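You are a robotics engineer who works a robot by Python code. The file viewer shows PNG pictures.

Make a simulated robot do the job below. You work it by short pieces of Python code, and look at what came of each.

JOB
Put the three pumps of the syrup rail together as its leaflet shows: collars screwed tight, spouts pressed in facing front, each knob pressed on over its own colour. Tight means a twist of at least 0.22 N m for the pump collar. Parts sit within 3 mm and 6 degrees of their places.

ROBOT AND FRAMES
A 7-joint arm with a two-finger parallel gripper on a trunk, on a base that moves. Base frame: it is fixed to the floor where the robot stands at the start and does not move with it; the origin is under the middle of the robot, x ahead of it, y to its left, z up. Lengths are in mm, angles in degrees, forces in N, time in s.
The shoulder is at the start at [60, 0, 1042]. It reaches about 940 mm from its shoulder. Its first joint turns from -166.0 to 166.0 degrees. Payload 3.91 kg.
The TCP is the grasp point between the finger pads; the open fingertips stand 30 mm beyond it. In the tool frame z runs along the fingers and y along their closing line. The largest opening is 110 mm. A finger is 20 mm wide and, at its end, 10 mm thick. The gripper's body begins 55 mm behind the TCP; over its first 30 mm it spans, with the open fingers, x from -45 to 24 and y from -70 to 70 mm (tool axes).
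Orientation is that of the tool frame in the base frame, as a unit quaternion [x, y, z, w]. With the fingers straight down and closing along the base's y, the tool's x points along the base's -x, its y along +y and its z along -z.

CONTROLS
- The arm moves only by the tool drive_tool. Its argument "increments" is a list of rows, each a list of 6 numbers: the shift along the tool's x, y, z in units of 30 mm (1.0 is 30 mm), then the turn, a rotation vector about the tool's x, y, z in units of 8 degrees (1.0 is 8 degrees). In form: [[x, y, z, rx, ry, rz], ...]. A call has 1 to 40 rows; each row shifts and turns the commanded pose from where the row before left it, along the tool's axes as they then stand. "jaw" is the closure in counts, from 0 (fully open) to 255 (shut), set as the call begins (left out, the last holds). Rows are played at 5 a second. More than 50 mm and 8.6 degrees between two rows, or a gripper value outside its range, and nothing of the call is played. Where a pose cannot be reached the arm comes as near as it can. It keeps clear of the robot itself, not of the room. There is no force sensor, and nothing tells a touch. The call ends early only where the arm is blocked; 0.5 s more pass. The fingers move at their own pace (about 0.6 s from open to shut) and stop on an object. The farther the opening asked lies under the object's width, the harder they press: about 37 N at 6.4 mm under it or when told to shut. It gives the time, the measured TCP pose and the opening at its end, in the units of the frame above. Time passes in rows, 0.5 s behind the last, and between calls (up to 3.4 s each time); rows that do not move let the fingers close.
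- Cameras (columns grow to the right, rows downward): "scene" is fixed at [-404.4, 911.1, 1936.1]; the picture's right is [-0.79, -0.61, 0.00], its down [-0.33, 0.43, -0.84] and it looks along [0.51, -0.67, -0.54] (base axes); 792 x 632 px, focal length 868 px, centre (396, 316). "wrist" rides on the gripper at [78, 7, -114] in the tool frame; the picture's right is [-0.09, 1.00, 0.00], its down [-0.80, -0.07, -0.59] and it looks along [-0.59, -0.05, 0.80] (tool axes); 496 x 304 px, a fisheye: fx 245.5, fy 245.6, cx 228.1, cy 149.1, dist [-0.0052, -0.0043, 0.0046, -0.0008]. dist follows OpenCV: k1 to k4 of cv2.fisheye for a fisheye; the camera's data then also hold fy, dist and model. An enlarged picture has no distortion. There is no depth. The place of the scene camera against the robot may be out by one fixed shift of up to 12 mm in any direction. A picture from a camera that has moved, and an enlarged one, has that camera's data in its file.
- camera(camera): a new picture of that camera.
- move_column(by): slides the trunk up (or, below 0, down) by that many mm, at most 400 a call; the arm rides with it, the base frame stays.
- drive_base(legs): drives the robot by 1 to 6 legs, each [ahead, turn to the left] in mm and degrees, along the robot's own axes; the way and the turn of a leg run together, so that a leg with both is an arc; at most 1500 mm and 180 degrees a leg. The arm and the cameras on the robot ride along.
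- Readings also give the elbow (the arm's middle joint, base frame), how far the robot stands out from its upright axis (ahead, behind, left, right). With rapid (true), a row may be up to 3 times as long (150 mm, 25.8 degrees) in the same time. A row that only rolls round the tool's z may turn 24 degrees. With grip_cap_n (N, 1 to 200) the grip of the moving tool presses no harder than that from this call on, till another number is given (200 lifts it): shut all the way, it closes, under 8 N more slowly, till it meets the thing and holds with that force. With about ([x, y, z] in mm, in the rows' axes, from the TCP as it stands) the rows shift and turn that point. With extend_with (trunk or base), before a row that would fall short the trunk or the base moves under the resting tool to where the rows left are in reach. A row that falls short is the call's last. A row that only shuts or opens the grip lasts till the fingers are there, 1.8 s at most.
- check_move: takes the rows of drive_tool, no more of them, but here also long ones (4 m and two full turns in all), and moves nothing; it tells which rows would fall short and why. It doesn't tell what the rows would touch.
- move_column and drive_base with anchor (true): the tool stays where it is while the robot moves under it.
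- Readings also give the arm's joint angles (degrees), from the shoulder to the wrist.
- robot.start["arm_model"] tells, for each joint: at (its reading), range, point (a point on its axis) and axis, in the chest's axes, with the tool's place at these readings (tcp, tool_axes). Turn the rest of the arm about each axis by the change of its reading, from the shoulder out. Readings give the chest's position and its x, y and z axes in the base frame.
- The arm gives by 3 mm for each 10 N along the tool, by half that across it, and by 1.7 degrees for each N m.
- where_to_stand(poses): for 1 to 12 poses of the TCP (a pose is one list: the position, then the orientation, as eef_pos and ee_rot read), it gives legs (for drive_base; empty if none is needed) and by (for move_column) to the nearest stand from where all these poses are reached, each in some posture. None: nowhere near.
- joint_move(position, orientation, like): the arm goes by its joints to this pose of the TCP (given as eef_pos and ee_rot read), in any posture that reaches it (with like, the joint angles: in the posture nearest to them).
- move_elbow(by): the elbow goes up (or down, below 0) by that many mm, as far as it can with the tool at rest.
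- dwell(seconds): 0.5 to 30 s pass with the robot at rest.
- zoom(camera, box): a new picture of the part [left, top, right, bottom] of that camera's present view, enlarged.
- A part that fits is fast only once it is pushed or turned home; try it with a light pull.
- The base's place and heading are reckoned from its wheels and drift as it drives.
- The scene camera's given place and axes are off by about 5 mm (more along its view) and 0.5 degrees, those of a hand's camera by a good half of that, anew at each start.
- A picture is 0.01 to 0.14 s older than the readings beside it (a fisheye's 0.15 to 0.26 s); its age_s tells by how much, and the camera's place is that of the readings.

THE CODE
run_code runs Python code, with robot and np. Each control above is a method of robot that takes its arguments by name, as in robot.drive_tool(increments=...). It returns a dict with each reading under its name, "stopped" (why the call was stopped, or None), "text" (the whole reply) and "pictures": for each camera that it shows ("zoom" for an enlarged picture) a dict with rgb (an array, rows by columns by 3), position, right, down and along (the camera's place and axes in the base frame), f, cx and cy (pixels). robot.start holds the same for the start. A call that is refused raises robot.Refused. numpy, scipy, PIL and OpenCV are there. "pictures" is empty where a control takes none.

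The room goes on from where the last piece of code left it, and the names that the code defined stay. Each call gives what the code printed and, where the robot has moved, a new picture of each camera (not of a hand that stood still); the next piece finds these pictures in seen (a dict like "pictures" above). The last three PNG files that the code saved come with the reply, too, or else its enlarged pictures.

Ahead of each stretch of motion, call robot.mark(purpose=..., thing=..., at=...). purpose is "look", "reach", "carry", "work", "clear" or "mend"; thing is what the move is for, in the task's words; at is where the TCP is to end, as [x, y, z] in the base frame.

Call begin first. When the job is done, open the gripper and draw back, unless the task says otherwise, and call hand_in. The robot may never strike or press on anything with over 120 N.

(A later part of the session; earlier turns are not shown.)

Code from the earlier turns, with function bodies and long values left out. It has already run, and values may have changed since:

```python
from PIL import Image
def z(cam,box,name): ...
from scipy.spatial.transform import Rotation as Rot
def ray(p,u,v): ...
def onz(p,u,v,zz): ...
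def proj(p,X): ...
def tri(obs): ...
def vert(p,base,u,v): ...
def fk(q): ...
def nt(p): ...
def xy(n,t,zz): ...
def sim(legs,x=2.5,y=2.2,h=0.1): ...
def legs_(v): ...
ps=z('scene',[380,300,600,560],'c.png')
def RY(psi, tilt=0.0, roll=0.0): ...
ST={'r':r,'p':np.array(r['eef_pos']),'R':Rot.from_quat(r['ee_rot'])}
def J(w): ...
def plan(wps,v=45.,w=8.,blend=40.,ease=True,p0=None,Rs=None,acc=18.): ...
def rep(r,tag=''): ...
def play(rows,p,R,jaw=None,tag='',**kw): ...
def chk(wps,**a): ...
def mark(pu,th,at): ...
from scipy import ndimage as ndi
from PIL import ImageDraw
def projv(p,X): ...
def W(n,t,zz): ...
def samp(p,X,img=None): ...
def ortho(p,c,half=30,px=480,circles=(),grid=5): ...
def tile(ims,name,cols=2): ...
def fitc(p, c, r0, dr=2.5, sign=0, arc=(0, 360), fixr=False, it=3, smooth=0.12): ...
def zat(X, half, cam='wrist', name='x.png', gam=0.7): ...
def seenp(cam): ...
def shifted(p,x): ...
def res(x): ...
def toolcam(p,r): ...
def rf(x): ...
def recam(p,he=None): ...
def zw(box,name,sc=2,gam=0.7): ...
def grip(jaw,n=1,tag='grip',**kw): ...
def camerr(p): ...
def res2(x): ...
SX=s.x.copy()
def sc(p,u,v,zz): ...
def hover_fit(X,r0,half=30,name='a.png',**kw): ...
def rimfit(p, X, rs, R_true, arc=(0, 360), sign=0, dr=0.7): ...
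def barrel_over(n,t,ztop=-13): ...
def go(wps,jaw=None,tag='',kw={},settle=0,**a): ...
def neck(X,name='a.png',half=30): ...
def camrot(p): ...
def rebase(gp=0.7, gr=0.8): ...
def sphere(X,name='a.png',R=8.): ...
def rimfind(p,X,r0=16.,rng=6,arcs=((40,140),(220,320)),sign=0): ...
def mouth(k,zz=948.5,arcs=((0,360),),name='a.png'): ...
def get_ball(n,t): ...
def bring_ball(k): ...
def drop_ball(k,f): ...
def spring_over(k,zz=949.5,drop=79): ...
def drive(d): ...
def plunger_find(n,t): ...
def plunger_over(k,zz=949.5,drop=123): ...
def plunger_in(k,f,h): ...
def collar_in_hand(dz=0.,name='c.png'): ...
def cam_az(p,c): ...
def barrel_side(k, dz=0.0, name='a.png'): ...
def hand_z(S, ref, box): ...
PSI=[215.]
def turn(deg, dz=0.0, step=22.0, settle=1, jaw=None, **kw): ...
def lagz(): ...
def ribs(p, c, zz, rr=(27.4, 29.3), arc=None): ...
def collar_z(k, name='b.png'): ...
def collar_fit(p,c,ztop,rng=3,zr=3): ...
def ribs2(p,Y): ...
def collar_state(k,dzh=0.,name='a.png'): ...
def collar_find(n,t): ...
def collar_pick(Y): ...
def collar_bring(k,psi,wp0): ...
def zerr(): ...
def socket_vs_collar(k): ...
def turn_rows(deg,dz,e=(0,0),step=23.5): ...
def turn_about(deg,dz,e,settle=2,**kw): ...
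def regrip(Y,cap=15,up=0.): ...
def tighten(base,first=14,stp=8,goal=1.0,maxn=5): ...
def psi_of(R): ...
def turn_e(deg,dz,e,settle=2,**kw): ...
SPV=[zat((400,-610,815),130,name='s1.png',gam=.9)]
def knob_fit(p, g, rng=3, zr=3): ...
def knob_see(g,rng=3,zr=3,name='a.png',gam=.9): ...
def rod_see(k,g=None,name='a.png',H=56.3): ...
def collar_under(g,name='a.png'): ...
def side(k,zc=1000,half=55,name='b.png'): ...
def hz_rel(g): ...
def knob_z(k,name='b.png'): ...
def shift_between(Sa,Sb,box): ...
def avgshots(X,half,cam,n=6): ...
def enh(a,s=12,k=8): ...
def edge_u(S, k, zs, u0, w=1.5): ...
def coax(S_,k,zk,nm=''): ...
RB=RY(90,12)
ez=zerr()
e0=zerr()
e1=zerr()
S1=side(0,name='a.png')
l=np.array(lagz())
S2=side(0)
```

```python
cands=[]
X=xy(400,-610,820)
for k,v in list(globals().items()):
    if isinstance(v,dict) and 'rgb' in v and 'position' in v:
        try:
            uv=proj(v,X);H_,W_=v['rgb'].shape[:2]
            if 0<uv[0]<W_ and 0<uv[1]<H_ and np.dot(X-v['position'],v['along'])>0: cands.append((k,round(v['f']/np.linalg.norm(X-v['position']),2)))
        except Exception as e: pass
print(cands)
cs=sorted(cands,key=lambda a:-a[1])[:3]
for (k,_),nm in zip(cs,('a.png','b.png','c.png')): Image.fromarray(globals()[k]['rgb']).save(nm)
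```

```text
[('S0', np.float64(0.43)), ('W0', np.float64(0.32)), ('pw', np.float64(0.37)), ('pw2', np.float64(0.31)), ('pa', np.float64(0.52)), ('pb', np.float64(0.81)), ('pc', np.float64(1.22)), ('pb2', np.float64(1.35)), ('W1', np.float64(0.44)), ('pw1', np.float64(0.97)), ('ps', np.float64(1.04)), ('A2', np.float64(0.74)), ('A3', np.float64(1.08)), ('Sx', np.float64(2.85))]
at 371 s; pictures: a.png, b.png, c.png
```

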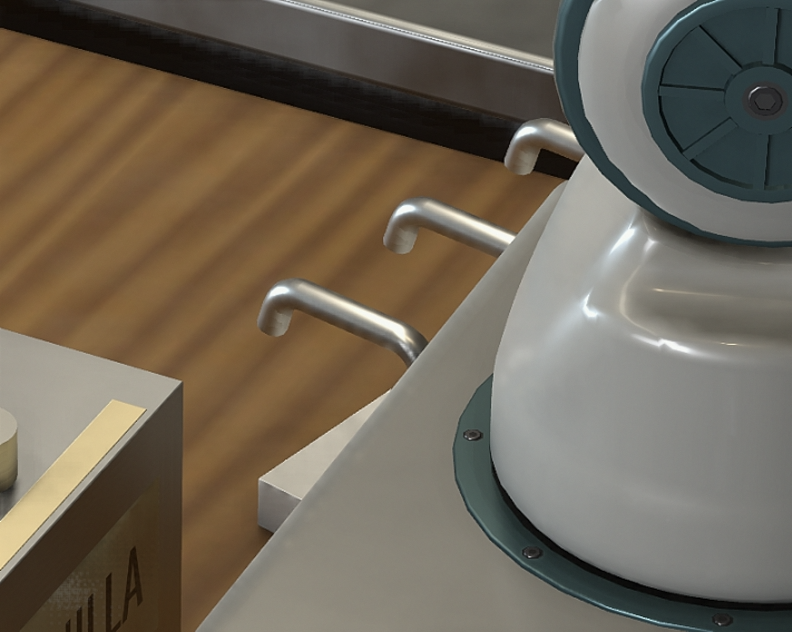

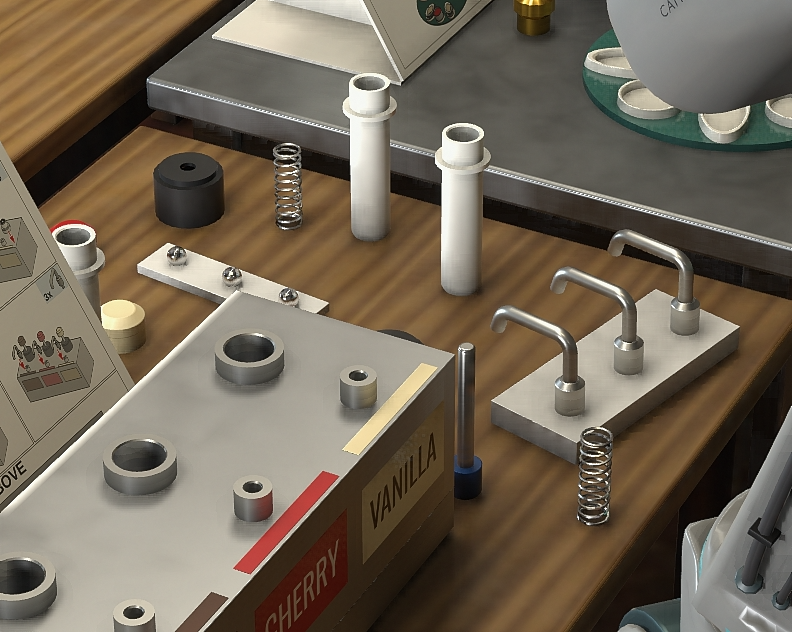

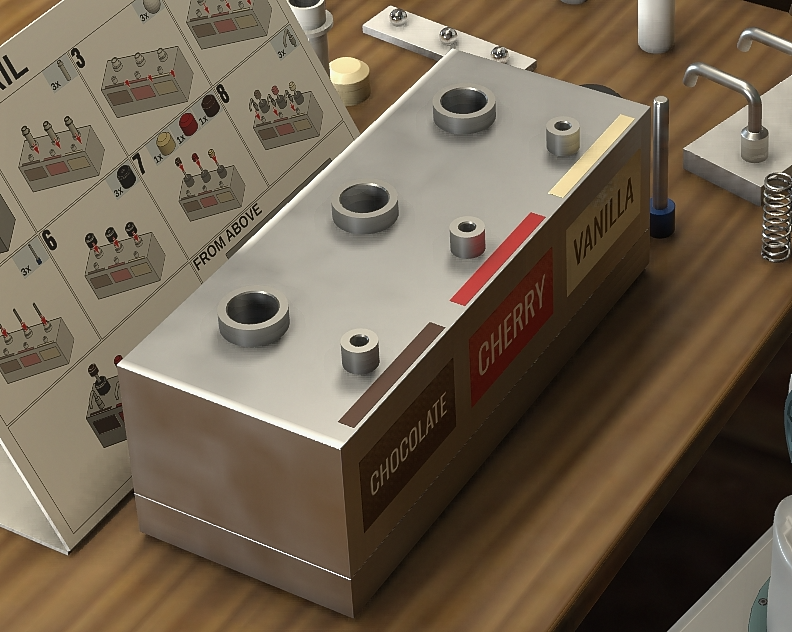

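```python
mark('clear','chocolate knob',xy(528.6,-52,1095))
go([(xy(528.6,-49.4,1030.3),None,6)])
grip(J(60))
go([(xy(528.6,-51,1075),RB),(xy(515,-70,1100),RY(80,6))],blend=12,v=35)
mark('reach','spout',xy(389,-540,900))
r=drive(-160)
Sx=shifted(zat((400,-610,820),105,cam='scene',name='b.png'),SX)
Sk=shifted(zat((500,-180,960),190,cam='scene',name='c.png'),SX)
```

```text
t 371.7 cmd [ 528.6  -49.4 1030.3] err [3.07 0.78 0.2 ] rot [-0.12 -0.15 -0.22] open 38.3 q [-17.1, 20.1, 21.3, 123.9, 4.4, 29.9, -56.2] ch 1141.0  
grip t 372.3 cmd [ 528.6  -49.4 1030.3] err [0.98 1.03 1.6 ] rot [-0.35  0.12 -0.28] open 60.2 q [-17.3, 20.1, 21.2, 123.8, 4.3, 30.3, -56.1] ch 1141.3  
 t 373.6 cmd [ 515.  -70. 1100.] err [2.06 0.71 1.1 ] rot [-0.18 -0.09 -0.24] open 60.2 q [-20.1, 10.2, 18.9, 122.0, 0.6, 43.9, -40.9] ch 1141.3  
[-159.4    -1.31    0.  ] [0.   0.   0.04] [36.8, -325.0, 10.3]
 t 375.3 cmd [ 355.42  -71.05 1100.  ] err [1.38 2.01 1.  ] rot [-0.18 -0.1  -0.2 ] open 60.2 q [-20.1, 10.3, 19.0, 122.0, 0.6, 43.8, -41.0] ch 1140.7
at 375 s; pictures: scene, wrist, b.png, c.png
```

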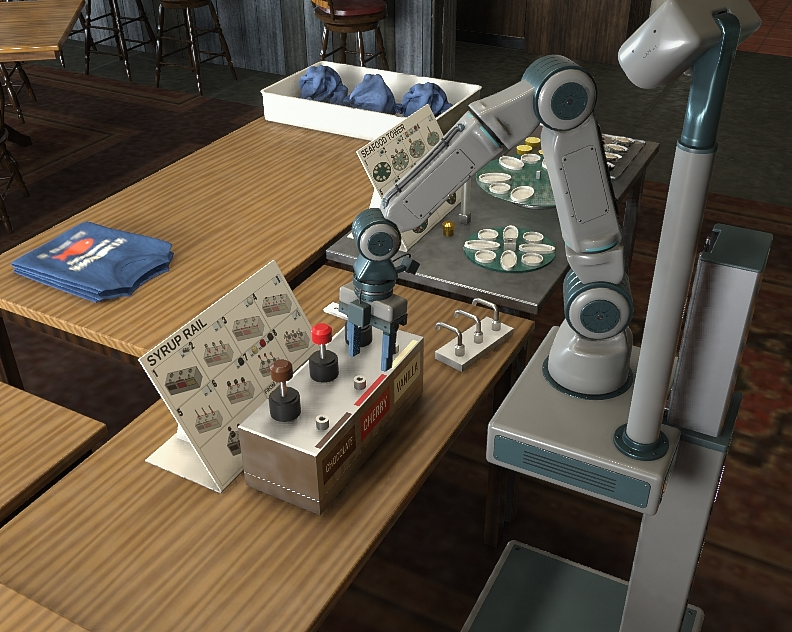

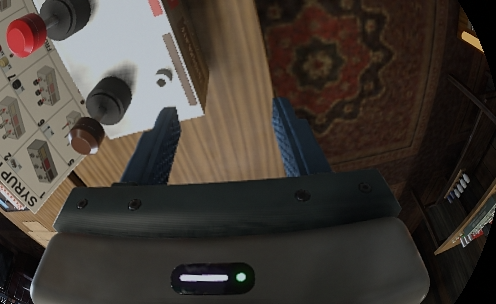

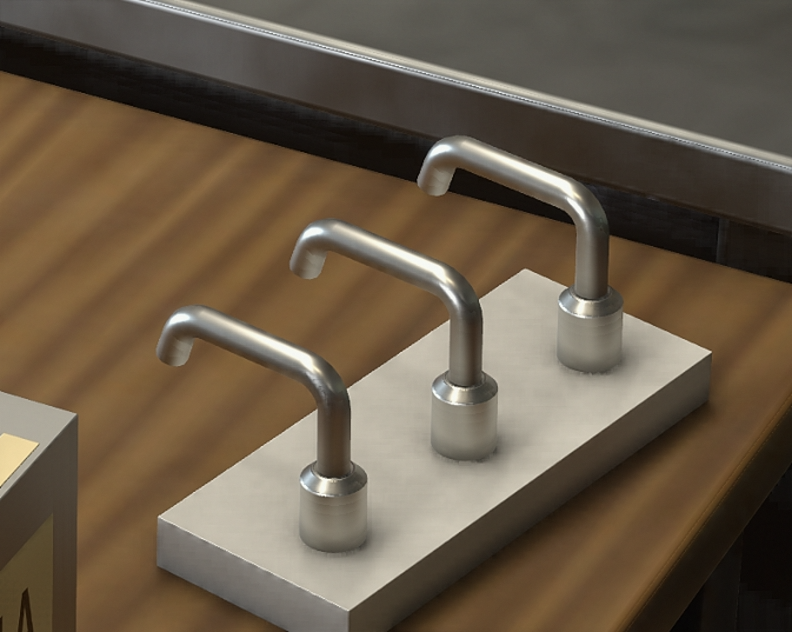

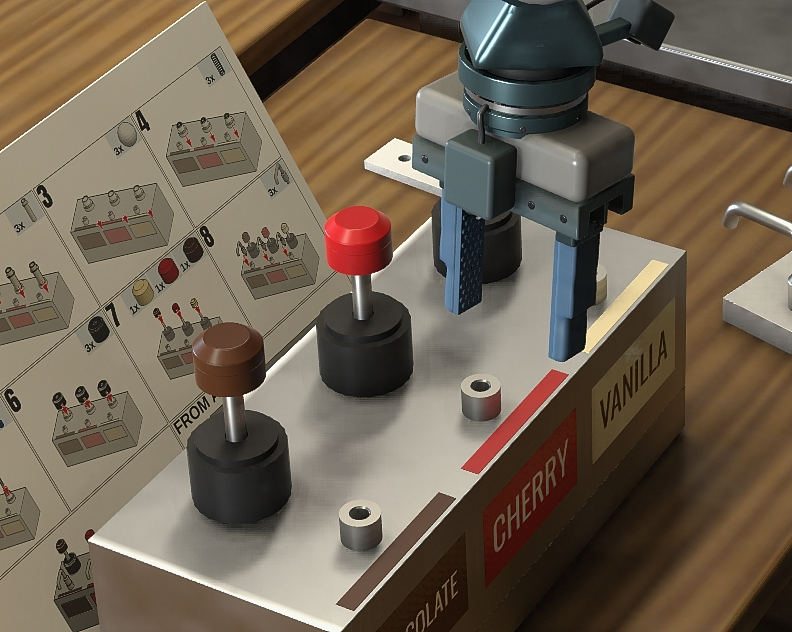

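```python
print(sc(Sx,333,531,778),sc(Sx,464,441,778),sc(Sx,590,354,778))
SB=[sc(Sx,333,531,778),sc(Sx,464,441,778),sc(Sx,590,354,778)]
SZ=[shifted(zat((b[0]+25,b[1]-5,815),50,cam='scene',name='x.png'),SX) for b in SB]
def vplane(S,c,azd,half=(30,90),zr=(770,870),ppm=7):
    # picture resampled on the vertical plane through c along azimuth azd
    a=np.radians(azd);us=np.arange(-half[0],half[1],1/ppm);zs=np.arange(zr[1],zr[0],-1/ppm);U,Z=np.meshgrid(us,zs)
    im=Image.fromarray(samp(S,W(c[0]+np.cos(a)*U,c[1]+np.sin(a)*U,Z)).astype('uint8'));d=ImageDraw.Draw(im)
    for u in np.arange(np.ceil(-half[0]/10)*10,half[1],10): x=(u+half[0])*ppm;d.line([x,0,x,8],fill='yellow');d.text((x+2,8),'%d'%u,fill='yellow')
    for z_ in np.arange(np.ceil(zr[0]/10)*10,zr[1],10): y=(zr[1]-z_)*ppm;d.line([0,y,8,y],fill='yellow');d.text((10,y-5),'%d'%z_,fill='yellow')
    for y in range(0,im.size[1],6): d.point((half[0]*ppm,y),fill='red')
    return im
tile([vplane(SZ[0],SB[0],-13),vplane(SPV[1],SB[0],-13)],'a.png');Image.fromarray(SZ[0]['rgb']).save('b.png')
def edge_c(S,c,zs,u0,w=1.5):
    az=np.radians(cam_az(S,c));e=np.array([-np.sin(az),np.cos(az)]);us=np.arange(u0-w,u0+w,.02);out=[]
    for zz in zs:
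        Z=zz+np.linspace(-.7,.7,5)[:,None];v=samp(S,W(c[0]+e[0]*us+0*Z,c[1]+e[1]*us+0*Z,Z+0*us)).mean(0)
        d=np.linalg.norm(ndi.gaussian_filter1d(v,6,axis=0,order=1),axis=1);out.append(us[d.argmax()])
    return np.array(out)
for S,b in zip(SZ,SB):
    for zs,rr in(([781,785,789,793,797],11),([808,812,816,820,824,828],5.5)):
        L=edge_c(S,b,zs,-rr,2.5);R_=edge_c(S,b,zs,rr,2.5);print('mid',(L+R_)/2,'r',(R_-L)/2)
```

```text
[ 396.12 -544.29  778.  ] [ 378.37 -612.55  778.  ] [ 360.68 -681.28  778.  ]
mid [0.46 2.18 2.07 1.93 1.81] r [ 9.18 10.98 10.99 10.99 10.93]
mid [1.58 1.46 1.35 1.27 1.19 1.17] r [5.38 5.38 5.39 5.43 5.45 5.05]
mid [1.54 0.98 1.38 1.23 1.15] r [10.78 10.36 10.98 10.99 10.79]
mid [ 0.9   0.75  0.61  0.54  0.51 -0.05] r [5.44 5.45 5.43 5.46 5.45 5.51]
mid [0.96 0.93 0.72 0.62 0.65] r [10.82 10.99 11.   11.02 10.99]
mid [ 0.2   0.01 -0.13 -0.1  -0.27 -0.69] r [5.58 5.59 5.59 5.54 5.57 5.73]
at 375 s; pictures: x.png, a.png, b.png
```

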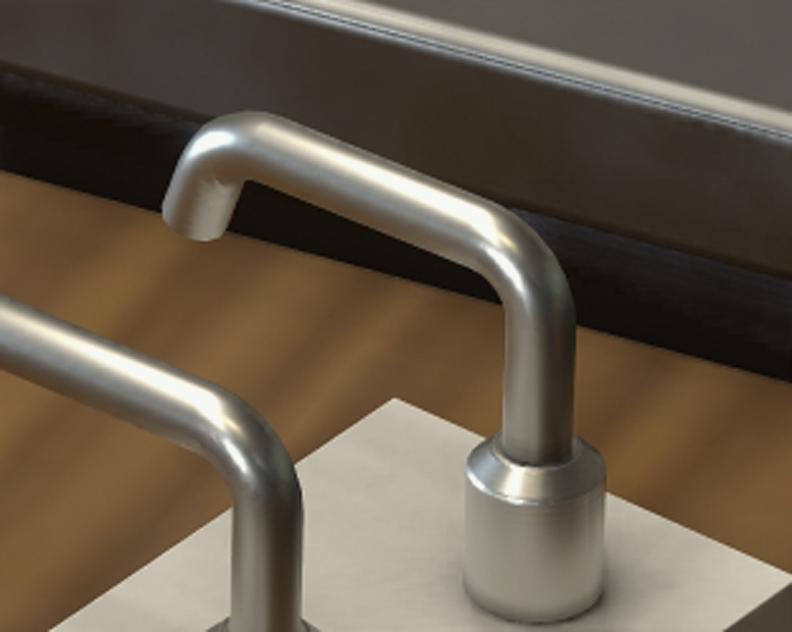

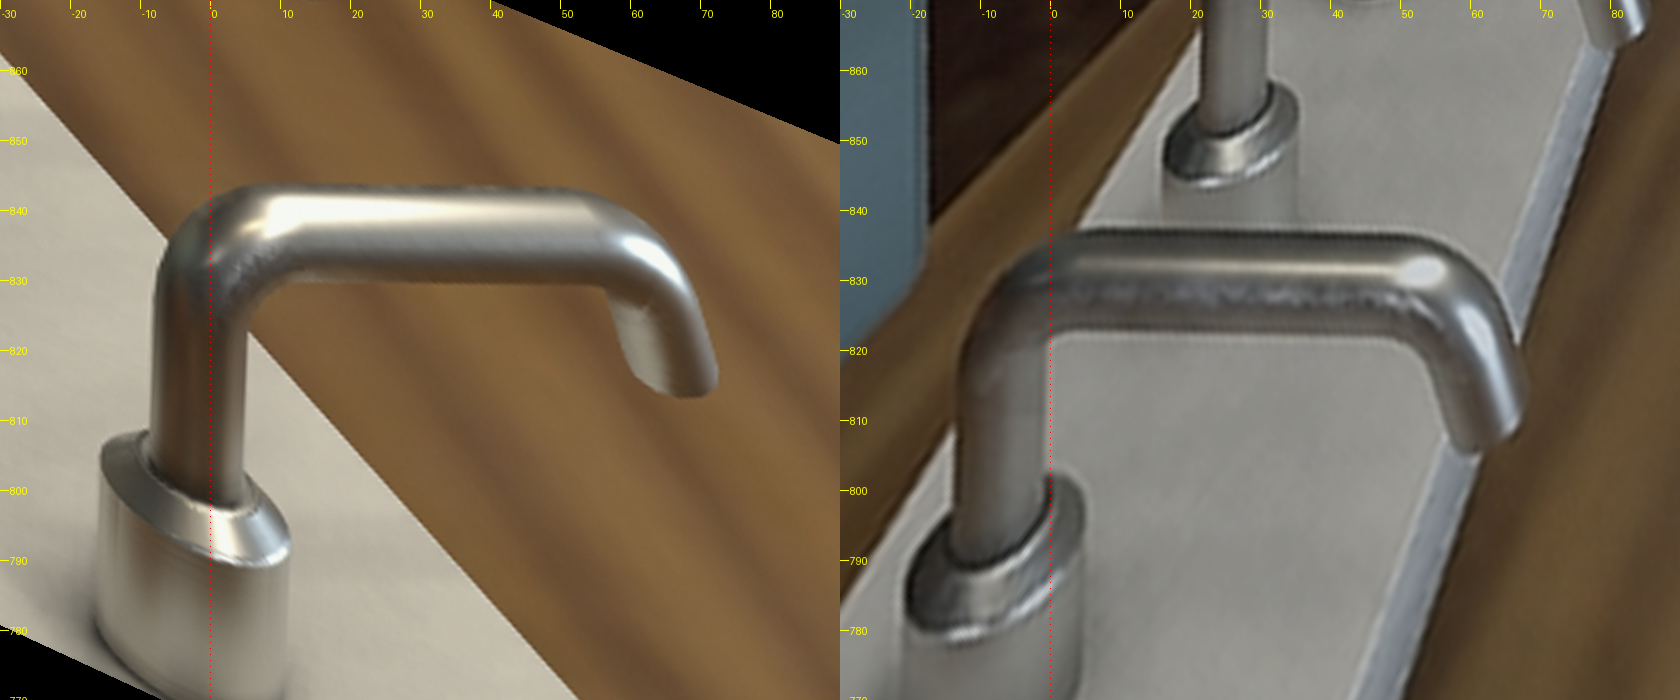

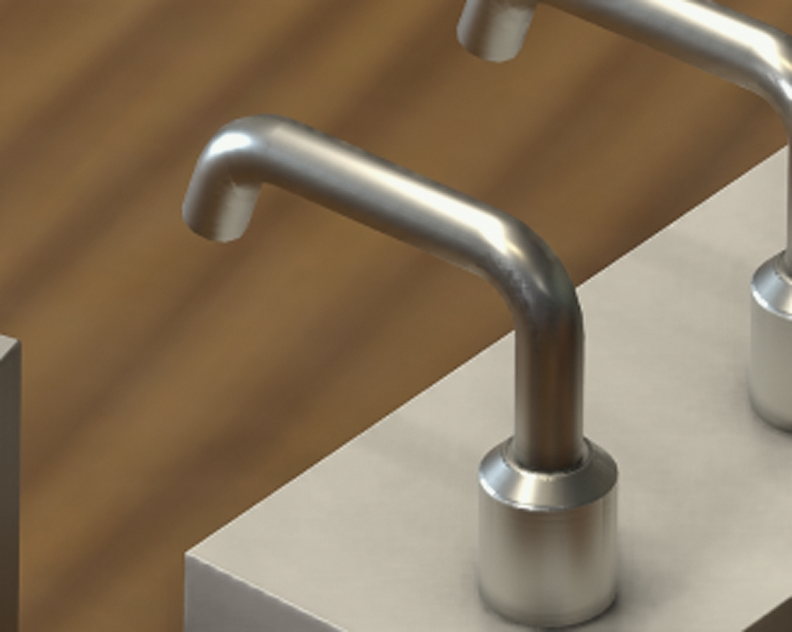

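```python
RP=RY(-14.3,-1.8);RPb=RP*Rot.from_euler('z',-12,degrees=True)
wp=[(xy(385,-400,1060),RY(20)),(xy(394,-541,970),RPb),(xy(394,-541,915),RPb,25)]
rows,p2,q2=plan(wp,blend=45);t_=robot.check_move(increments=rows[:40])['text'];print(len(rows),t_);assert 'every row' in t_
mark('reach','spout',xy(394,-541,836))
r=go(wp,blend=45,jaw=J(36));print(np.array(lagz()))
PSI[0]=-2.3;turn(12,3,settle=1);print(np.array(lagz()))
r=go([(xy(394,-541,890),RP,14)],settle=2);print(np.array(lagz()))
ps=zat((405,-545,805),50,name='x.png',gam=1.);ez=zerr()
tile([ortho(ps,(394,-541,778-ez),half=20,px=500,grid=4),ortho(ps,(394,-541,798-ez),half=20,px=500,grid=4),ortho(ps,(425,-549,836-ez),half=45,px=500,grid=10)],'a.png',cols=3)
```

```text
15 every row is in reach
 t 378.7 cmd [ 394. -541.  915.] err [-1.08  0.13  1.5 ] rot [-0.38 -0.02 -0.2 ] open 35.2 q [23.5, 34.8, -9.4, 123.7, 11.5, 23.9, -38.9] ch 1140.7  
[-0.2  -0.24  1.5   2.43]
Traceback (most recent call last):
  File "code129", line 6, in <module>
    PSI[0]=-2.3;turn(12,3,settle=1);print(np.array(lagz()))
                ~~~~^^^^^^^^^^^^^^^
  File "code72", line 10, in turn
    PSI[0]-=deg;return play(rows,ST['p']-[0,0,dz],ST['R']*Rot.from_euler('z',deg,degrees=True),jaw,'turn',**kw)
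                       ~~~~^^^^^^^^^^^^^^^^^^^^^^^^^^^^^^^^^^^^^^^^^^^^^^^^^^^^^^^^^^^^^^^^^^^^^^^^^^^^^^^^^^^^
  File "code10", line 45, in play
    r=robot.drive_tool(**a);ST['r']=r
Refused: row 1 steps farther than a row can; nothing moved
at 379 s; pictures: scene, wrist
```

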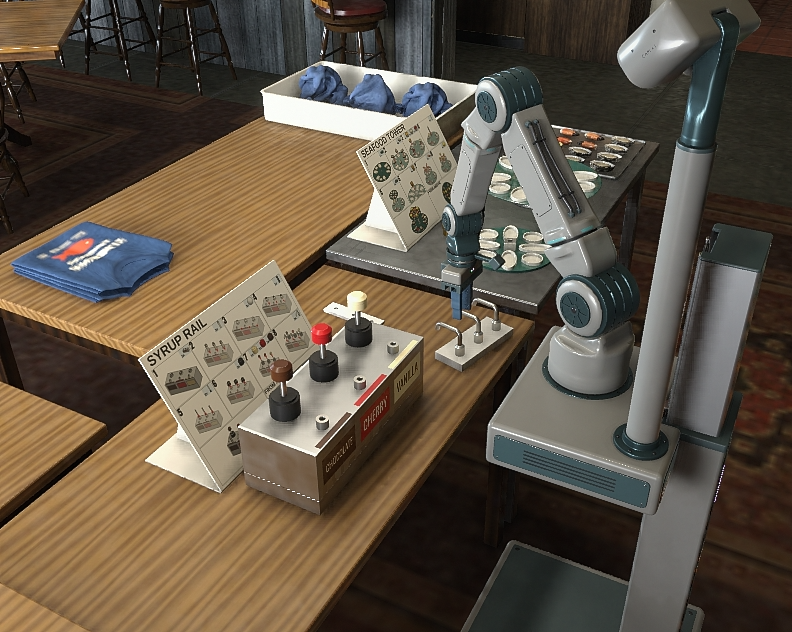

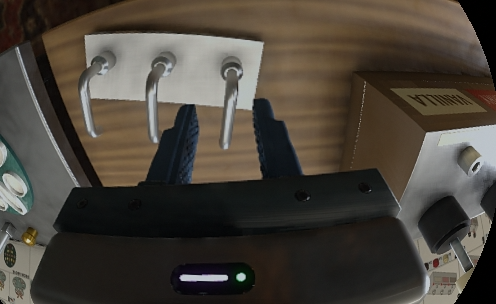

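```python
PSI[0]=-2.3;turn(12,0,settle=1);print(np.array(lagz()))
r=go([(xy(394,-541,890),RP,14)],settle=2);print(np.array(lagz()))
ps=zat((405,-545,805),50,name='x.png',gam=1.);ez=zerr()
tile([ortho(ps,(394,-541,778-ez),half=20,px=500,grid=4),ortho(ps,(394,-541,798-ez),half=20,px=500,grid=4),ortho(ps,(425,-549,836-ez),half=45,px=500,grid=10)],'a.png',cols=3)
```

```text
turn t 379.4 cmd [ 394. -541.  915.] err [-1.15 -0.26  1.8 ] rot [ 0.04  0.03 -0.13] open 35.2 q [21.7, 35.0, -11.8, 123.6, 15.5, 24.4, -31.0] ch 1140.7  
[-0.13 -0.04  1.8   2.56]
 t 380.6 cmd [ 394. -541.  890.] err [-0.06 -0.44  2.3 ] rot [-0.14 -0.29 -0.36] open 35.2 q [23.0, 38.5, -10.2, 123.3, 16.5, 21.0, -31.6] ch 1140.7  
[-0.36 -0.17  2.3   2.04]
at 381 s; pictures: scene, wrist, x.png, a.png
```

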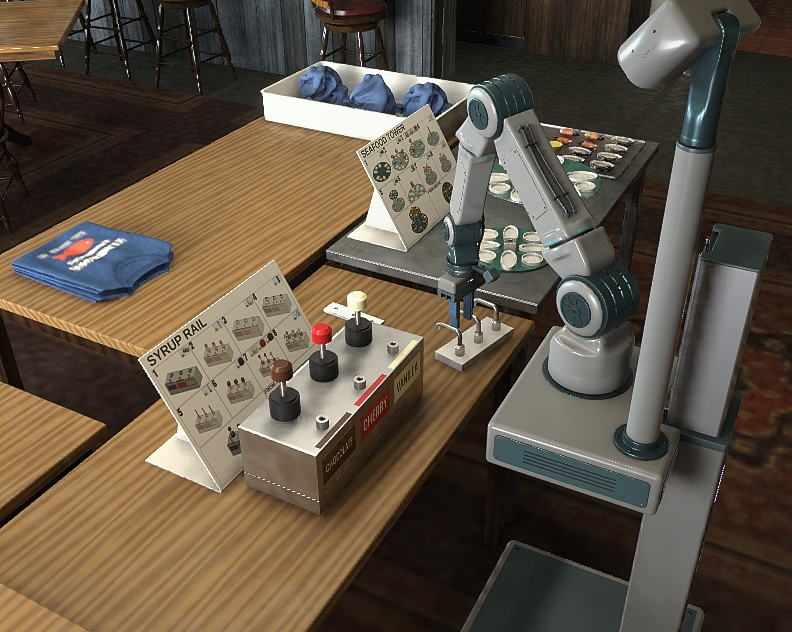

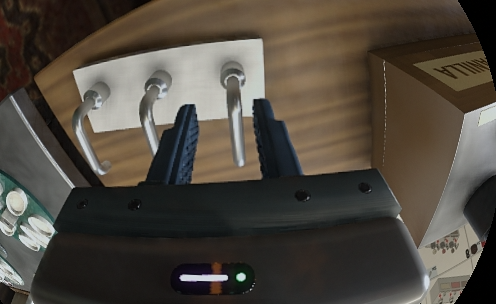

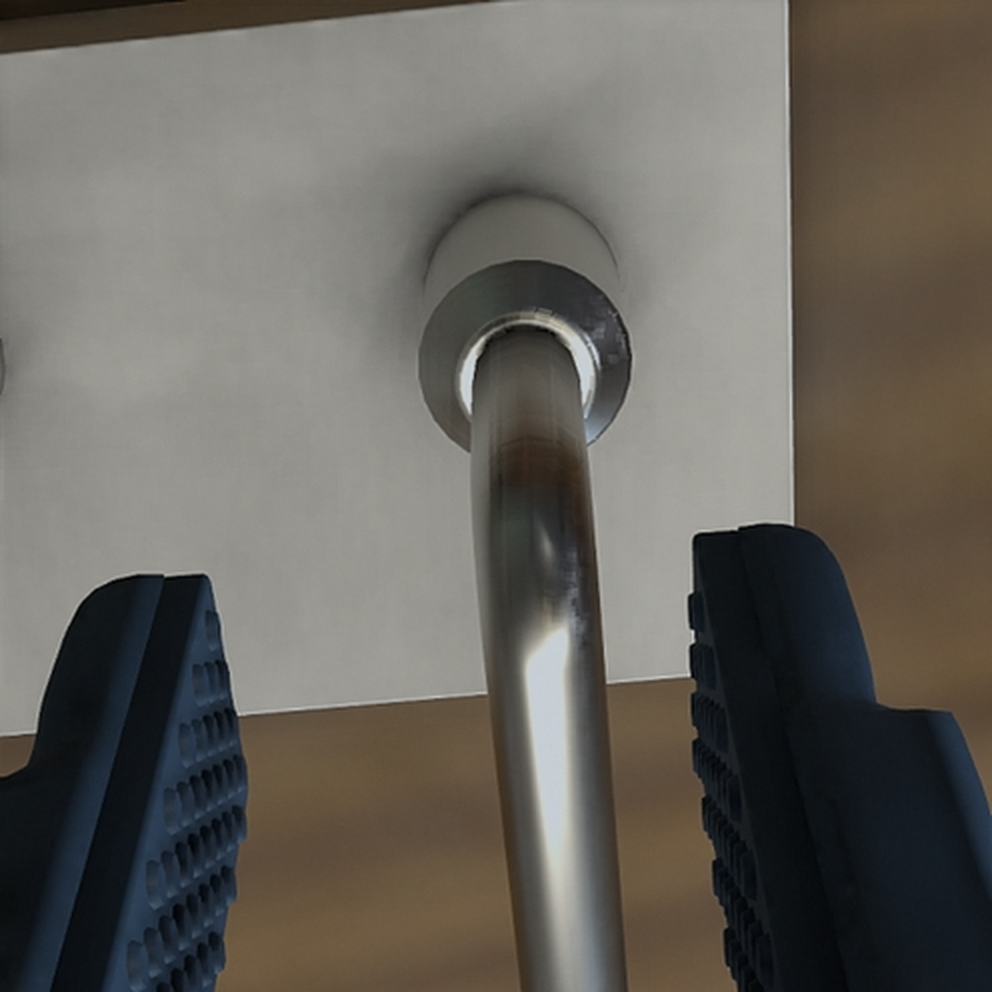

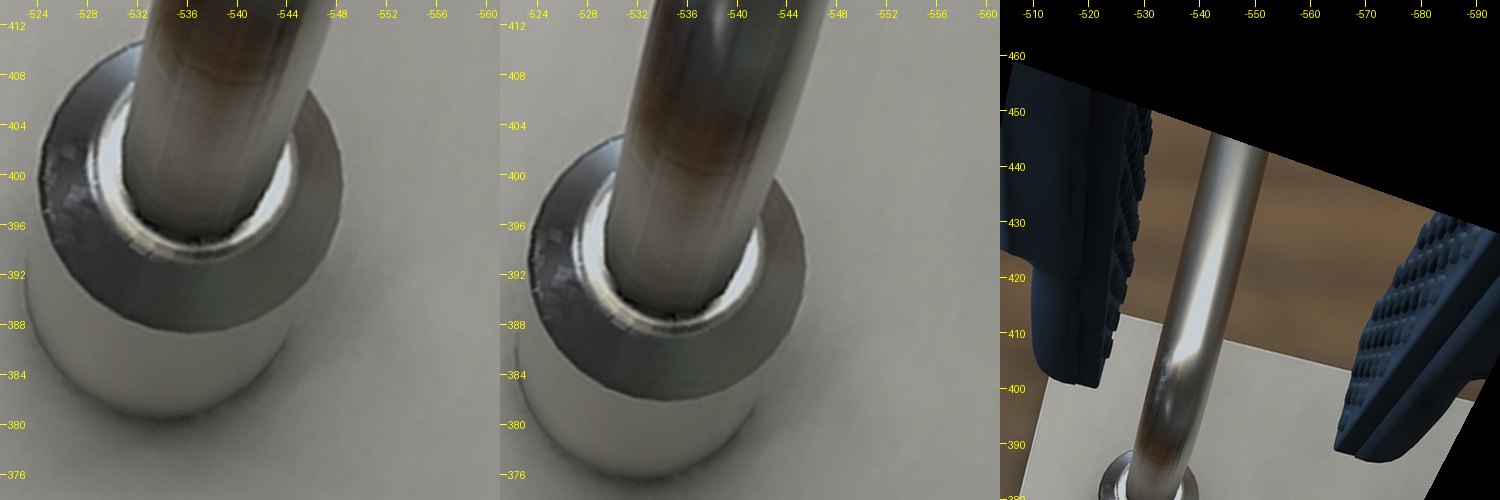

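```python
az=cam_az(ps,(393,-534));cp=nt(ps['position'])
f1=fitc(ps,(392.9,-534.4,798-ez),11,dr=.8,arc=(az-125,az+125));print('shoulder@',798-ez,f1)
f0=fitc(ps,(391.4,-533.9,778-ez),10.93,dr=1,arc=(az-70,az+70),fixr=True);print('base',f0,az,cp)
def tube_line(p,c,azd,zc,us=(18,26,34,42),w=9):
    a=np.radians(azd);e=np.array([np.cos(a),np.sin(a)]);f=np.array([-e[1],e[0]]);vs=np.arange(-w,w,.03);out=[]
    for u in us:
        U=u+np.linspace(-2,2,9)[:,None];v=samp(p,W(c[0]+e[0]*U+f[0]*vs,c[1]+e[1]*U+f[1]*vs,zc-.031*u)).mean(0)
        d=np.linalg.norm(ndi.gaussian_filter1d(v,4,axis=0,order=1),axis=1);n_=int(11.05/.03);s_=d[:-n_]+ndi.maximum_filter1d(d,15)[n_:];s_=np.minimum(d,1)[:-n_]+np.minimum(ndi.maximum_filter1d(d,15),1)[n_:]+.05*s_;i=s_.argmax();j=i+n_-7+d[i+n_-7:i+n_+8].argmax();out.append(((vs[i]+vs[j])/2,(vs[j]-vs[i])/2))
    out=np.array(out);k=np.polyfit(us,out[:,0],1);print('tube mid',out[:,0],'r',out[:,1],'heading %.2f'%(azd+np.degrees(k[0])),'offset at the riser %.2f'%k[1]);return azd+np.degrees(k[0]),k[1]
tube_line(ps,(393.3,-534.5),-14.3,836-ez)
def spout_fit(p,g,axis=(0,0,1),rng=2.5,zr=3,H=22.):
    az=cam_az(p,g);G=0
    for k in range(3):
        im=p['rgb'][...,k].astype(float);G=G+ndi.gaussian_filter(im,1.6,order=(0,1))**2+ndi.gaussian_filter(im,1.6,order=(1,0))**2
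    G=ndi.gaussian_filter(np.minimum(np.sqrt(G/3),1.2),1.5);pts=[]
    for rr,dz,a0,a1,m in((10.95,0,-115,115,90),(10.95,-H,-60,60,30)):
        a=np.radians(np.linspace(az+a0,az+a1,m));pts.append(np.c_[rr*np.cos(a),rr*np.sin(a),dz+0*a])
    pts=np.vstack(pts);ax=np.array(axis,float);ax/=np.linalg.norm(ax);pts=Rot.from_rotvec(np.cross([0,0,1],ax)).apply(pts);best=np.array(g,float)
    for R_,Z_,s_ in((rng,zr,.25),(.4,.6,.06)):
        dn,dt,dz=np.meshgrid(np.arange(-R_,R_+.01,s_),np.arange(-R_,R_+.01,s_),np.arange(-Z_,Z_+.01,s_*1.5) if zr>0 else np.zeros(1),indexing='ij')
        v=samp(p,W(best[0]+dn[...,None]+pts[:,0],best[1]+dt[...,None]+pts[:,1],best[2]+dz[...,None]+pts[:,2]),G).mean(-1);i=np.unravel_index(v.argmax(),v.shape);best=best+[dn[i],dt[i],dz[i]]
    return best,v.max()
AX=np.array([np.cos(np.radians(-14.3))*.0314,np.sin(np.radians(-14.3))*.0314,1])
for H in (20,21,22,23): print(H,spout_fit(ps,(392.3,-534.3,778+H-ez),AX,H=H,zr=0))
```

```text
shoulder@ 795.8284688345967 [ 392.93 -534.37   11.1     1.  ]
base [ 391.7  -533.76   10.93    0.73] 164.00964684534915 [ 325.33 -514.61 1003.27]
tube mid [0.04 0.07 0.13 0.18] r [5.59 5.56 5.56 5.58] heading -13.97 offset at the riser -0.07
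20 (array([ 392.7 , -534.41,  795.83]), np.float64(1.1775139944972641))
21 (array([ 392.45, -534.34,  796.83]), np.float64(1.1756108672446373))
22 (array([ 392.2 , -534.22,  797.83]), np.float64(1.1619327960450314))
23 (array([ 391.88, -534.09,  798.83]), np.float64(1.1660161972376595))
at 381 s; pictures: none, as the robot has not moved
```

```python
def spout_grasp(Hs,head,ax):
    RP=RY(head,-1.8);e=np.array([np.cos(np.radians(head)),np.sin(np.radians(head)),0]);G=np.array(Hs)+ax*38.5+2*e
    mark('reach','spout',xy(*G))
    go([(xy(*(G+ax*38)),RP),(xy(*G),RP)],v=18,blend=8,jaw=J(30));r=grip(255,n=3);assert 7<r['opening']<12.5
    return spout_in_hand(np.array(Hs)-nt(ST['p']))
def spout_in_hand(rel,name='c.png',zr=0,rng=2.5):
    g=nt(ST['p'])+rel;ax=-nt(ST['R'].apply([0,0,1]));p=zat((g[0],g[1],g[2]-6),26,name='x.png',gam=.9);Hs,s_=spout_fit(p,g,ax,H=20.5,zr=zr,rng=rng);e=ST['R'].inv().apply(xy(*Hs)-ST['p'])
    tile([ortho(p,Hs,half=18,px=500,grid=4,circles=[(Hs[0],Hs[1],10.95)]),ortho(p,Hs-ax*20.5,half=18,px=500,grid=4,circles=[(*(Hs-ax*20.5)[:2],10.95)])],name)
    print('hub',Hs,'%.2f'%s_,'in tool',e,'free',spout_fit(p,Hs,ax,H=20.5,zr=3,rng=1.5));return p,Hs,e
p,Hs,ES=spout_grasp((392.55,-534.35,796.5),-14.0,AX);print(np.array(lagz()))
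Sg=shifted(zat((SB[0][0]+25,SB[0][1]-5,815),50,cam='scene',name='b.png'),SX)
for zs,rr in(([781,785,789,793,797],11),):
    L=edge_c(Sg,SB[0],zs,-rr+2,2.5);R_=edge_c(Sg,SB[0],zs,rr+2,2.5);print('mid',(L+R_)/2,'r',(R_-L)/2)
```

```text
t 381.9 cmd [ 395.66 -535.13  835.  ] err [ 0.58 -1.63  3.8 ] rot [-0.14 -0.29 -0.66] open 30.3 q [25.1, 46.4, -6.8, 121.7, 17.9, 14.3, -32.3] ch 1140.7  
grip t 382.8 cmd [ 395.66 -535.13  835.  ] err [ 0.79 -1.56  3.9 ] rot [-0.14 -0.29 -0.66] open 10.1 q [25.2, 46.3, -6.7, 121.7, 17.9, 14.4, -32.4] ch 1140.7  
hub [ 392.57 -534.33  796.5 ] 0.89 in tool [ 1.98  0.03 38.58] free (array([ 391.41, -533.81,  799.89]), np.float64(0.9401786391421081))
[-0.66 -0.5   3.9   3.46]
mid [3.02 1.94 2.29 3.14 2.41] r [11.18 10.36 10.99 10.06 10.57]
at 383 s; pictures: scene, wrist, x.png, c.png, b.png
```

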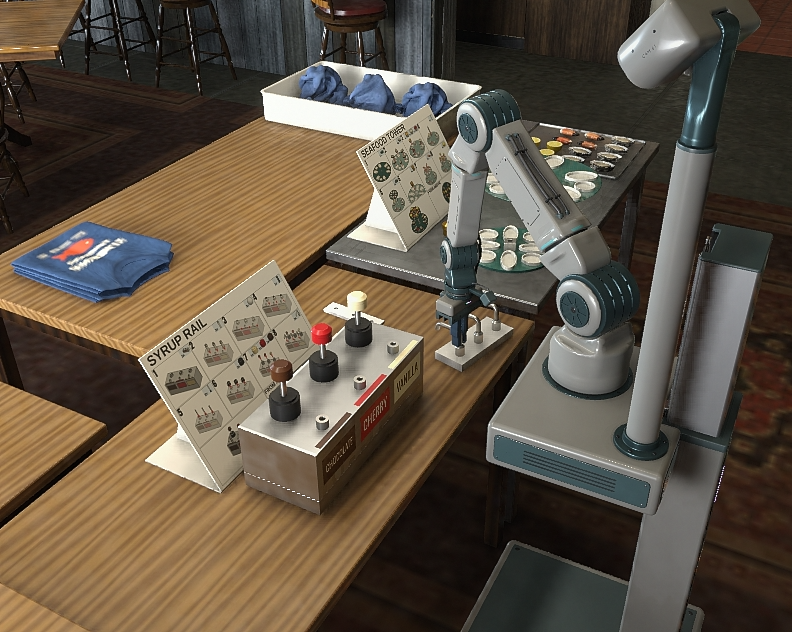

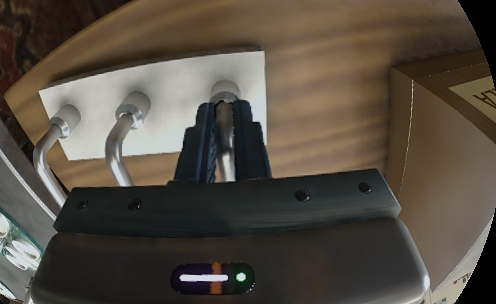

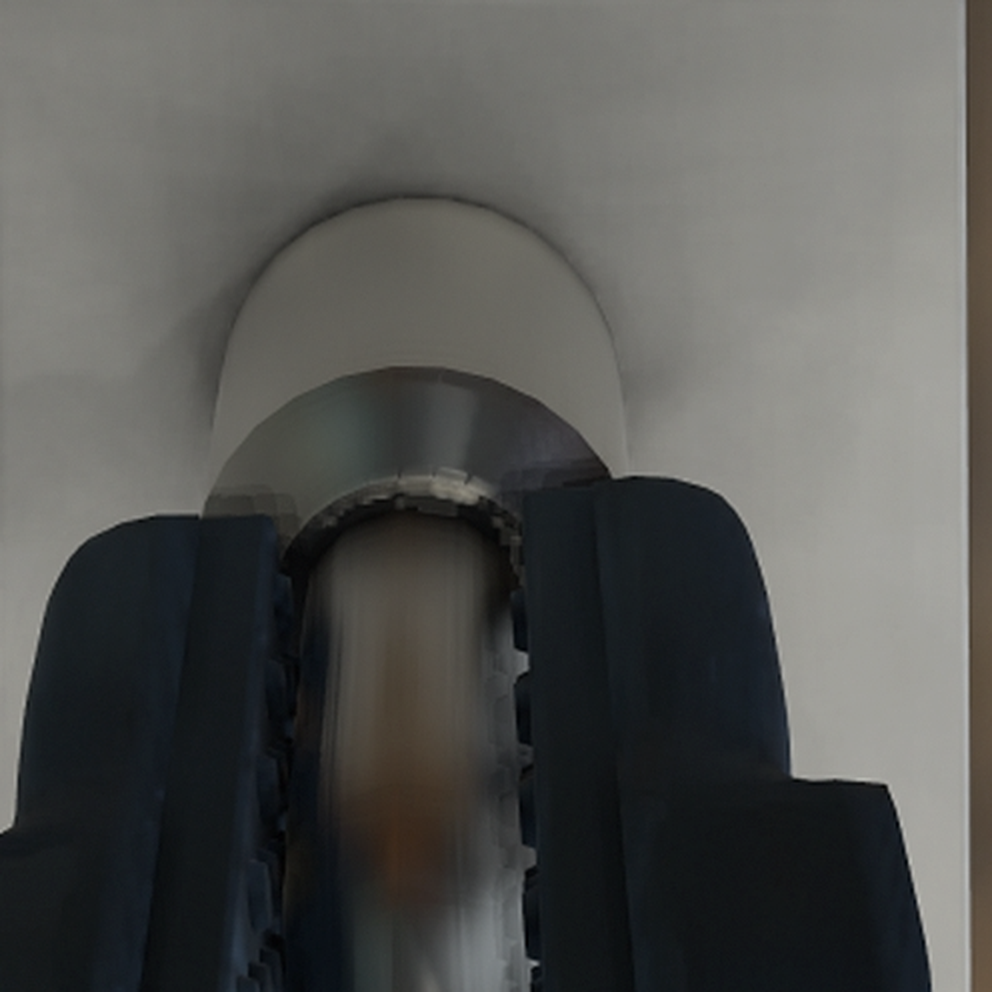

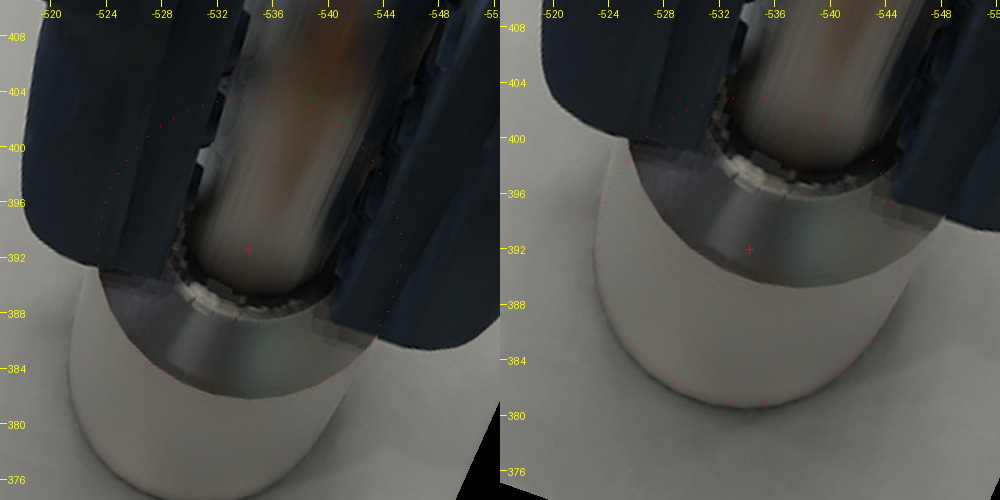

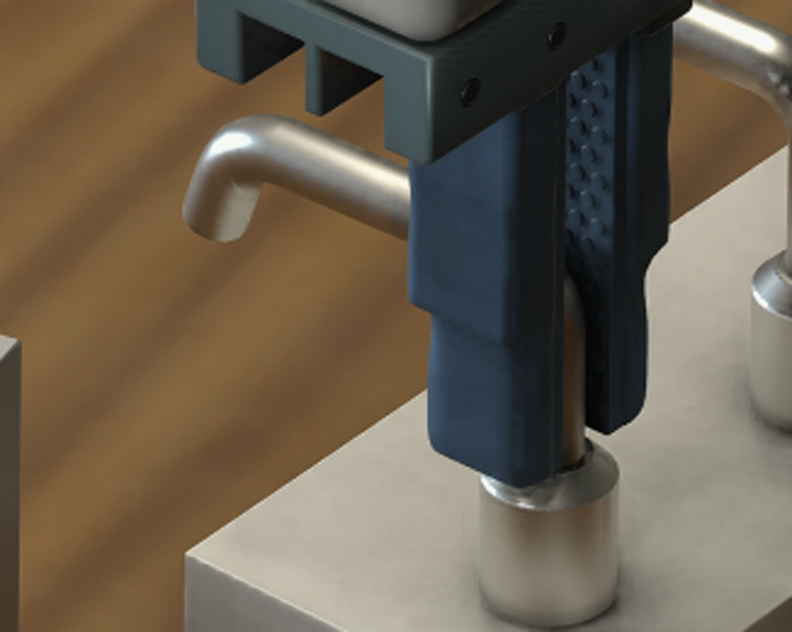

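```python
SS={0:np.array([447.6,-44.3]),1:np.array([446.8,-180.4]),2:np.array([447.1,-317.1])}
def spout_carry(k,head,zh=1022):
    c=nt(ST['p']);ax=-nt(ST['R'].apply([0,0,1]));RP=ST['R'];g=SS[k]-[2,0];RF=RY(180)
    mark('carry','spout',xy(g[0],g[1],986))
    a=c+ax*32;b=np.array([c[0]+5,c[1]+8,1000]);e=np.array([g[0],g[1],zh+35]);m=(b+e)/2;m[2]=1060;m[0]-=5
    wp=[(xy(*a),RP,12),(xy(*(c+ax*60)),RP,30),(xy(*b),RY(head+45)),(xy(*m),RY(110)),(xy(*e),RF),(xy(g[0],g[1],zh),RF,12)]
    rows,p2,q2=plan(wp,blend=30);t_=robot.check_move(increments=rows[:40])['text'];print(len(rows),t_);assert 'every row' in t_
    r=go(wp,blend=30,settle=3);PSI[0]=180;return r
r=spout_carry(0,-14)
ez=zerr();p,Hs,ES=spout_in_hand(nt(ST['R'].apply([2,0,38.6])))
po=zat((SS[0][0],SS[0][1],930),24,name='a.png',gam=.9)
Sg=shifted(zat((SS[0][0]-20,SS[0][1],965),60,cam='scene',name='b.png'),SX)
```

```text
32 every row is in reach
 t 389.9 cmd [ 445.6  -44.3 1022. ] err [ 2.43  1.77 -1.3 ] rot [-0.34  0.03  0.02] open 10.1 q [-8.9, 34.2, 34.4, 106.0, -25.8, 47.9, -123.0] ch 1140.8  
hub [447.62 -44.28 983.4 ] 0.84 in tool [ 2.02 -0.02 38.6 ] free (array([449.13, -44.82, 986.6 ]), np.float64(0.878677566220195))
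at 390 s; pictures: scene, wrist, c.png, a.png, b.png
```

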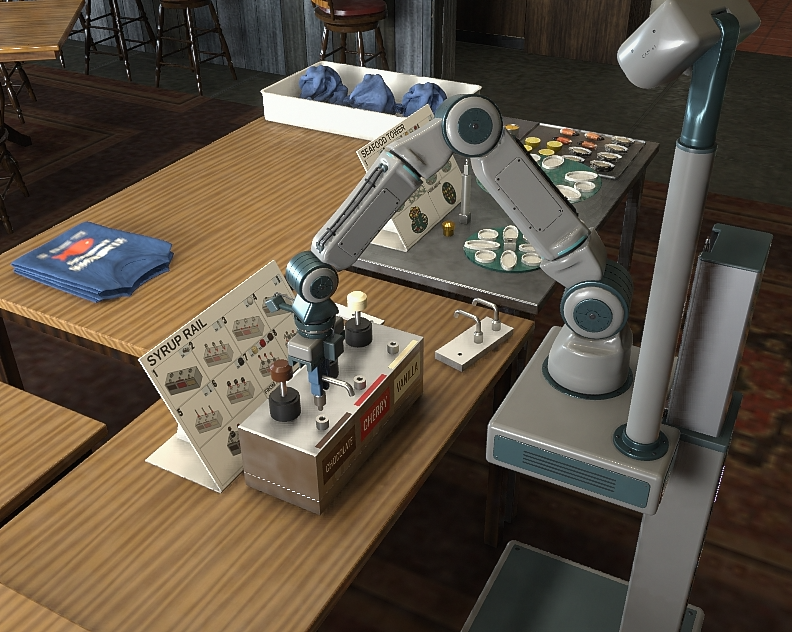

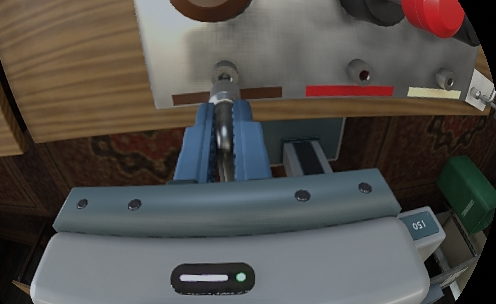

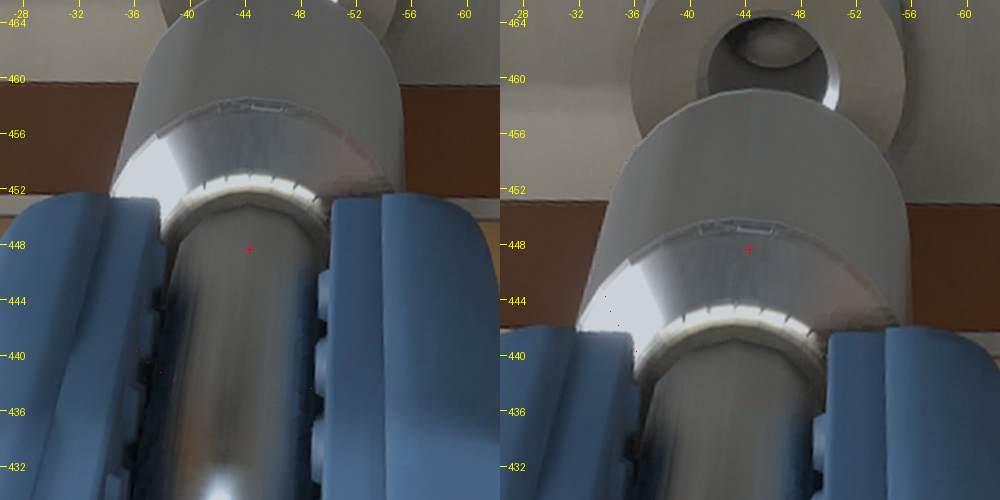

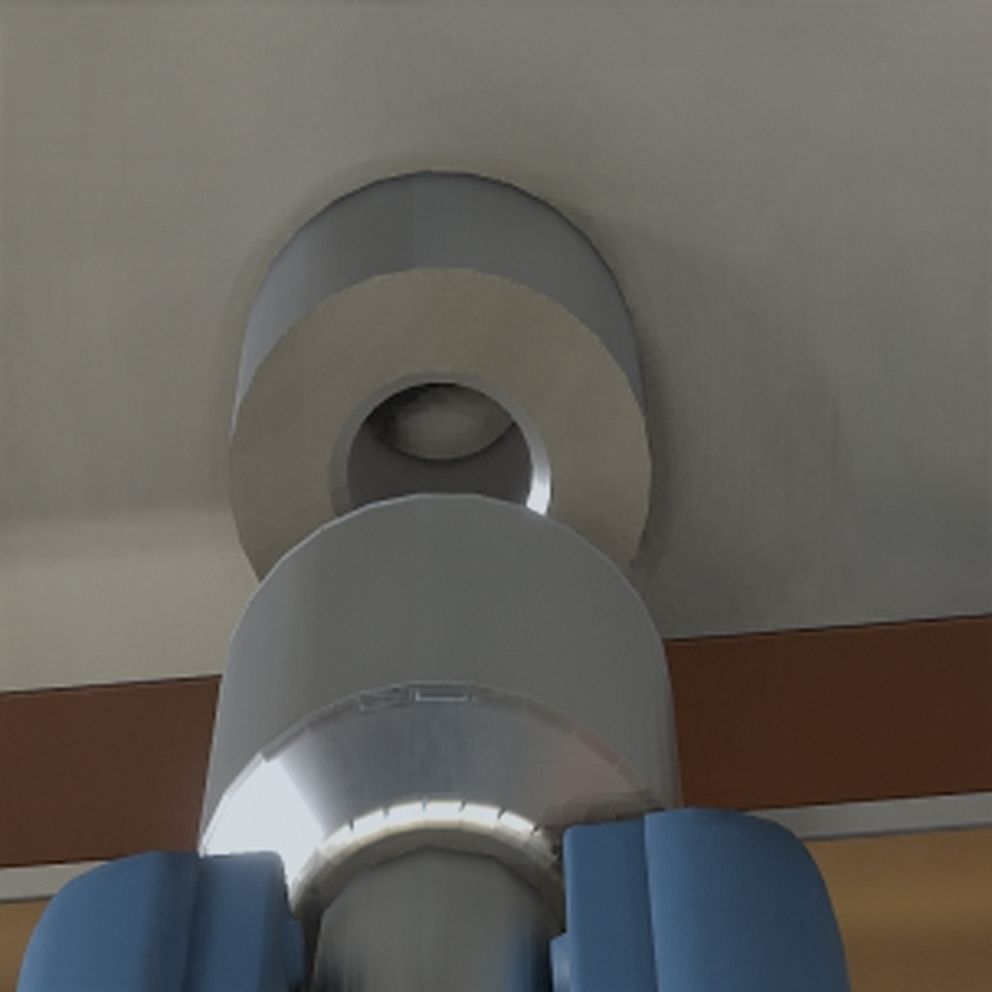

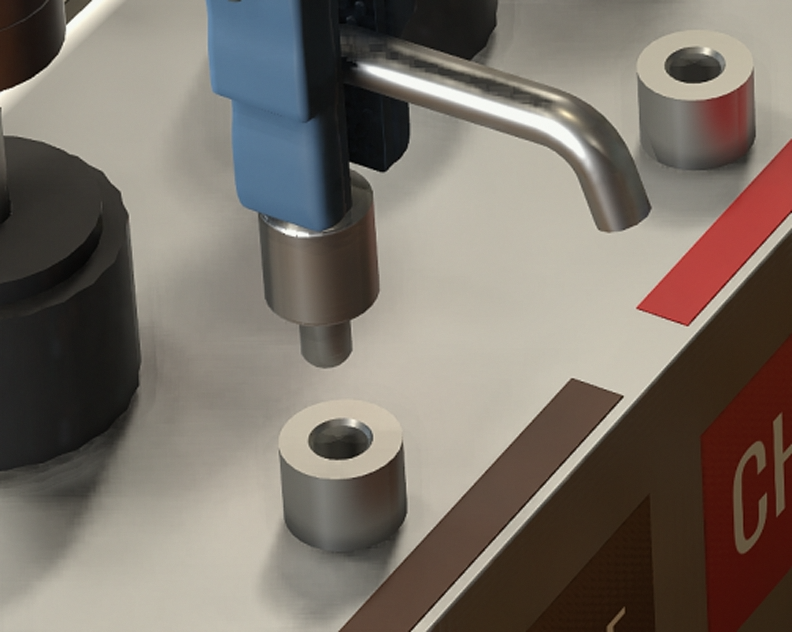

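```python
def sock_see(k,g=None,name='a.png'):
    g=SS[k] if g is None else g;ez=zerr();p=zat((g[0],g[1],930),24,name='x.png',gam=.9);az=cam_az(p,g);zt=928.3-ez
    f=rimfind(p,(g[0],g[1],zt),(11.95,),rng=4.5,arcs=((az-100,az+100),));f1=fitc(p,(f[0],f[1],zt),11.95,dr=.6,arc=(az-100,az+100));f0=fitc(p,(f1[0],f1[1],910.5-ez),f1[2],dr=1,arc=(az-60,az+60),fixr=True);f2=fitc(p,(f1[0],f1[1],zt),6.3,dr=.4,arc=(az-80,az+80))
    tile([ortho(p,(f1[0],f1[1],zt),half=16,px=500,grid=4,circles=[f1[:3],f2[:3]]),ortho(p,(f1[0],f1[1],910.5-ez),half=16,px=500,grid=4,circles=[f0[:3]])],name);print('ez %.2f'%ez,'top',f1,'foot',f0,'bore',f2);return p,f1
po,F1=sock_see(0)
Sg=shifted(zat((SS[0][0],SS[0][1],950),36,cam='scene',name='b.png'),SX)
azs=cam_az(Sg,SS[0]);print(azs)
vplane(Sg,SS[0],azs+90,half=(25,25),zr=(895,995),ppm=10).save('c.png')
for nm,zs,rr in(('socket',[912,915,918,921,924,927],12),('stem',[947,949,951,953],5),('hub',[964,967,970,973,976,979],11)):
    L=edge_c(Sg,SS[0],zs,-rr,2.5);R_=edge_c(Sg,SS[0],zs,rr,2.5);print(nm,'mid',(L+R_)/2,'r',(R_-L)/2)
```

```text
ez -0.66 top [447.36 -44.32  11.89   1.  ] foot [447.42 -44.32  11.89   1.  ] bore [447.26 -44.26   6.28   0.82]
124.48040648126712
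socket mid [0.21 0.18 0.21 0.15 0.2  0.12] r [12.01 12.   11.99 12.01 11.98 11.68]
stem mid [-0.63 -1.37 -1.33 -1.36] r [3.31 4.33 4.93 4.86]
hub mid [-1.47 -1.43 -1.51 -1.5  -1.54 -1.55] r [10.87 10.97 10.95 11.   10.96 10.97]
at 390 s; pictures: a.png, b.png, c.png
```

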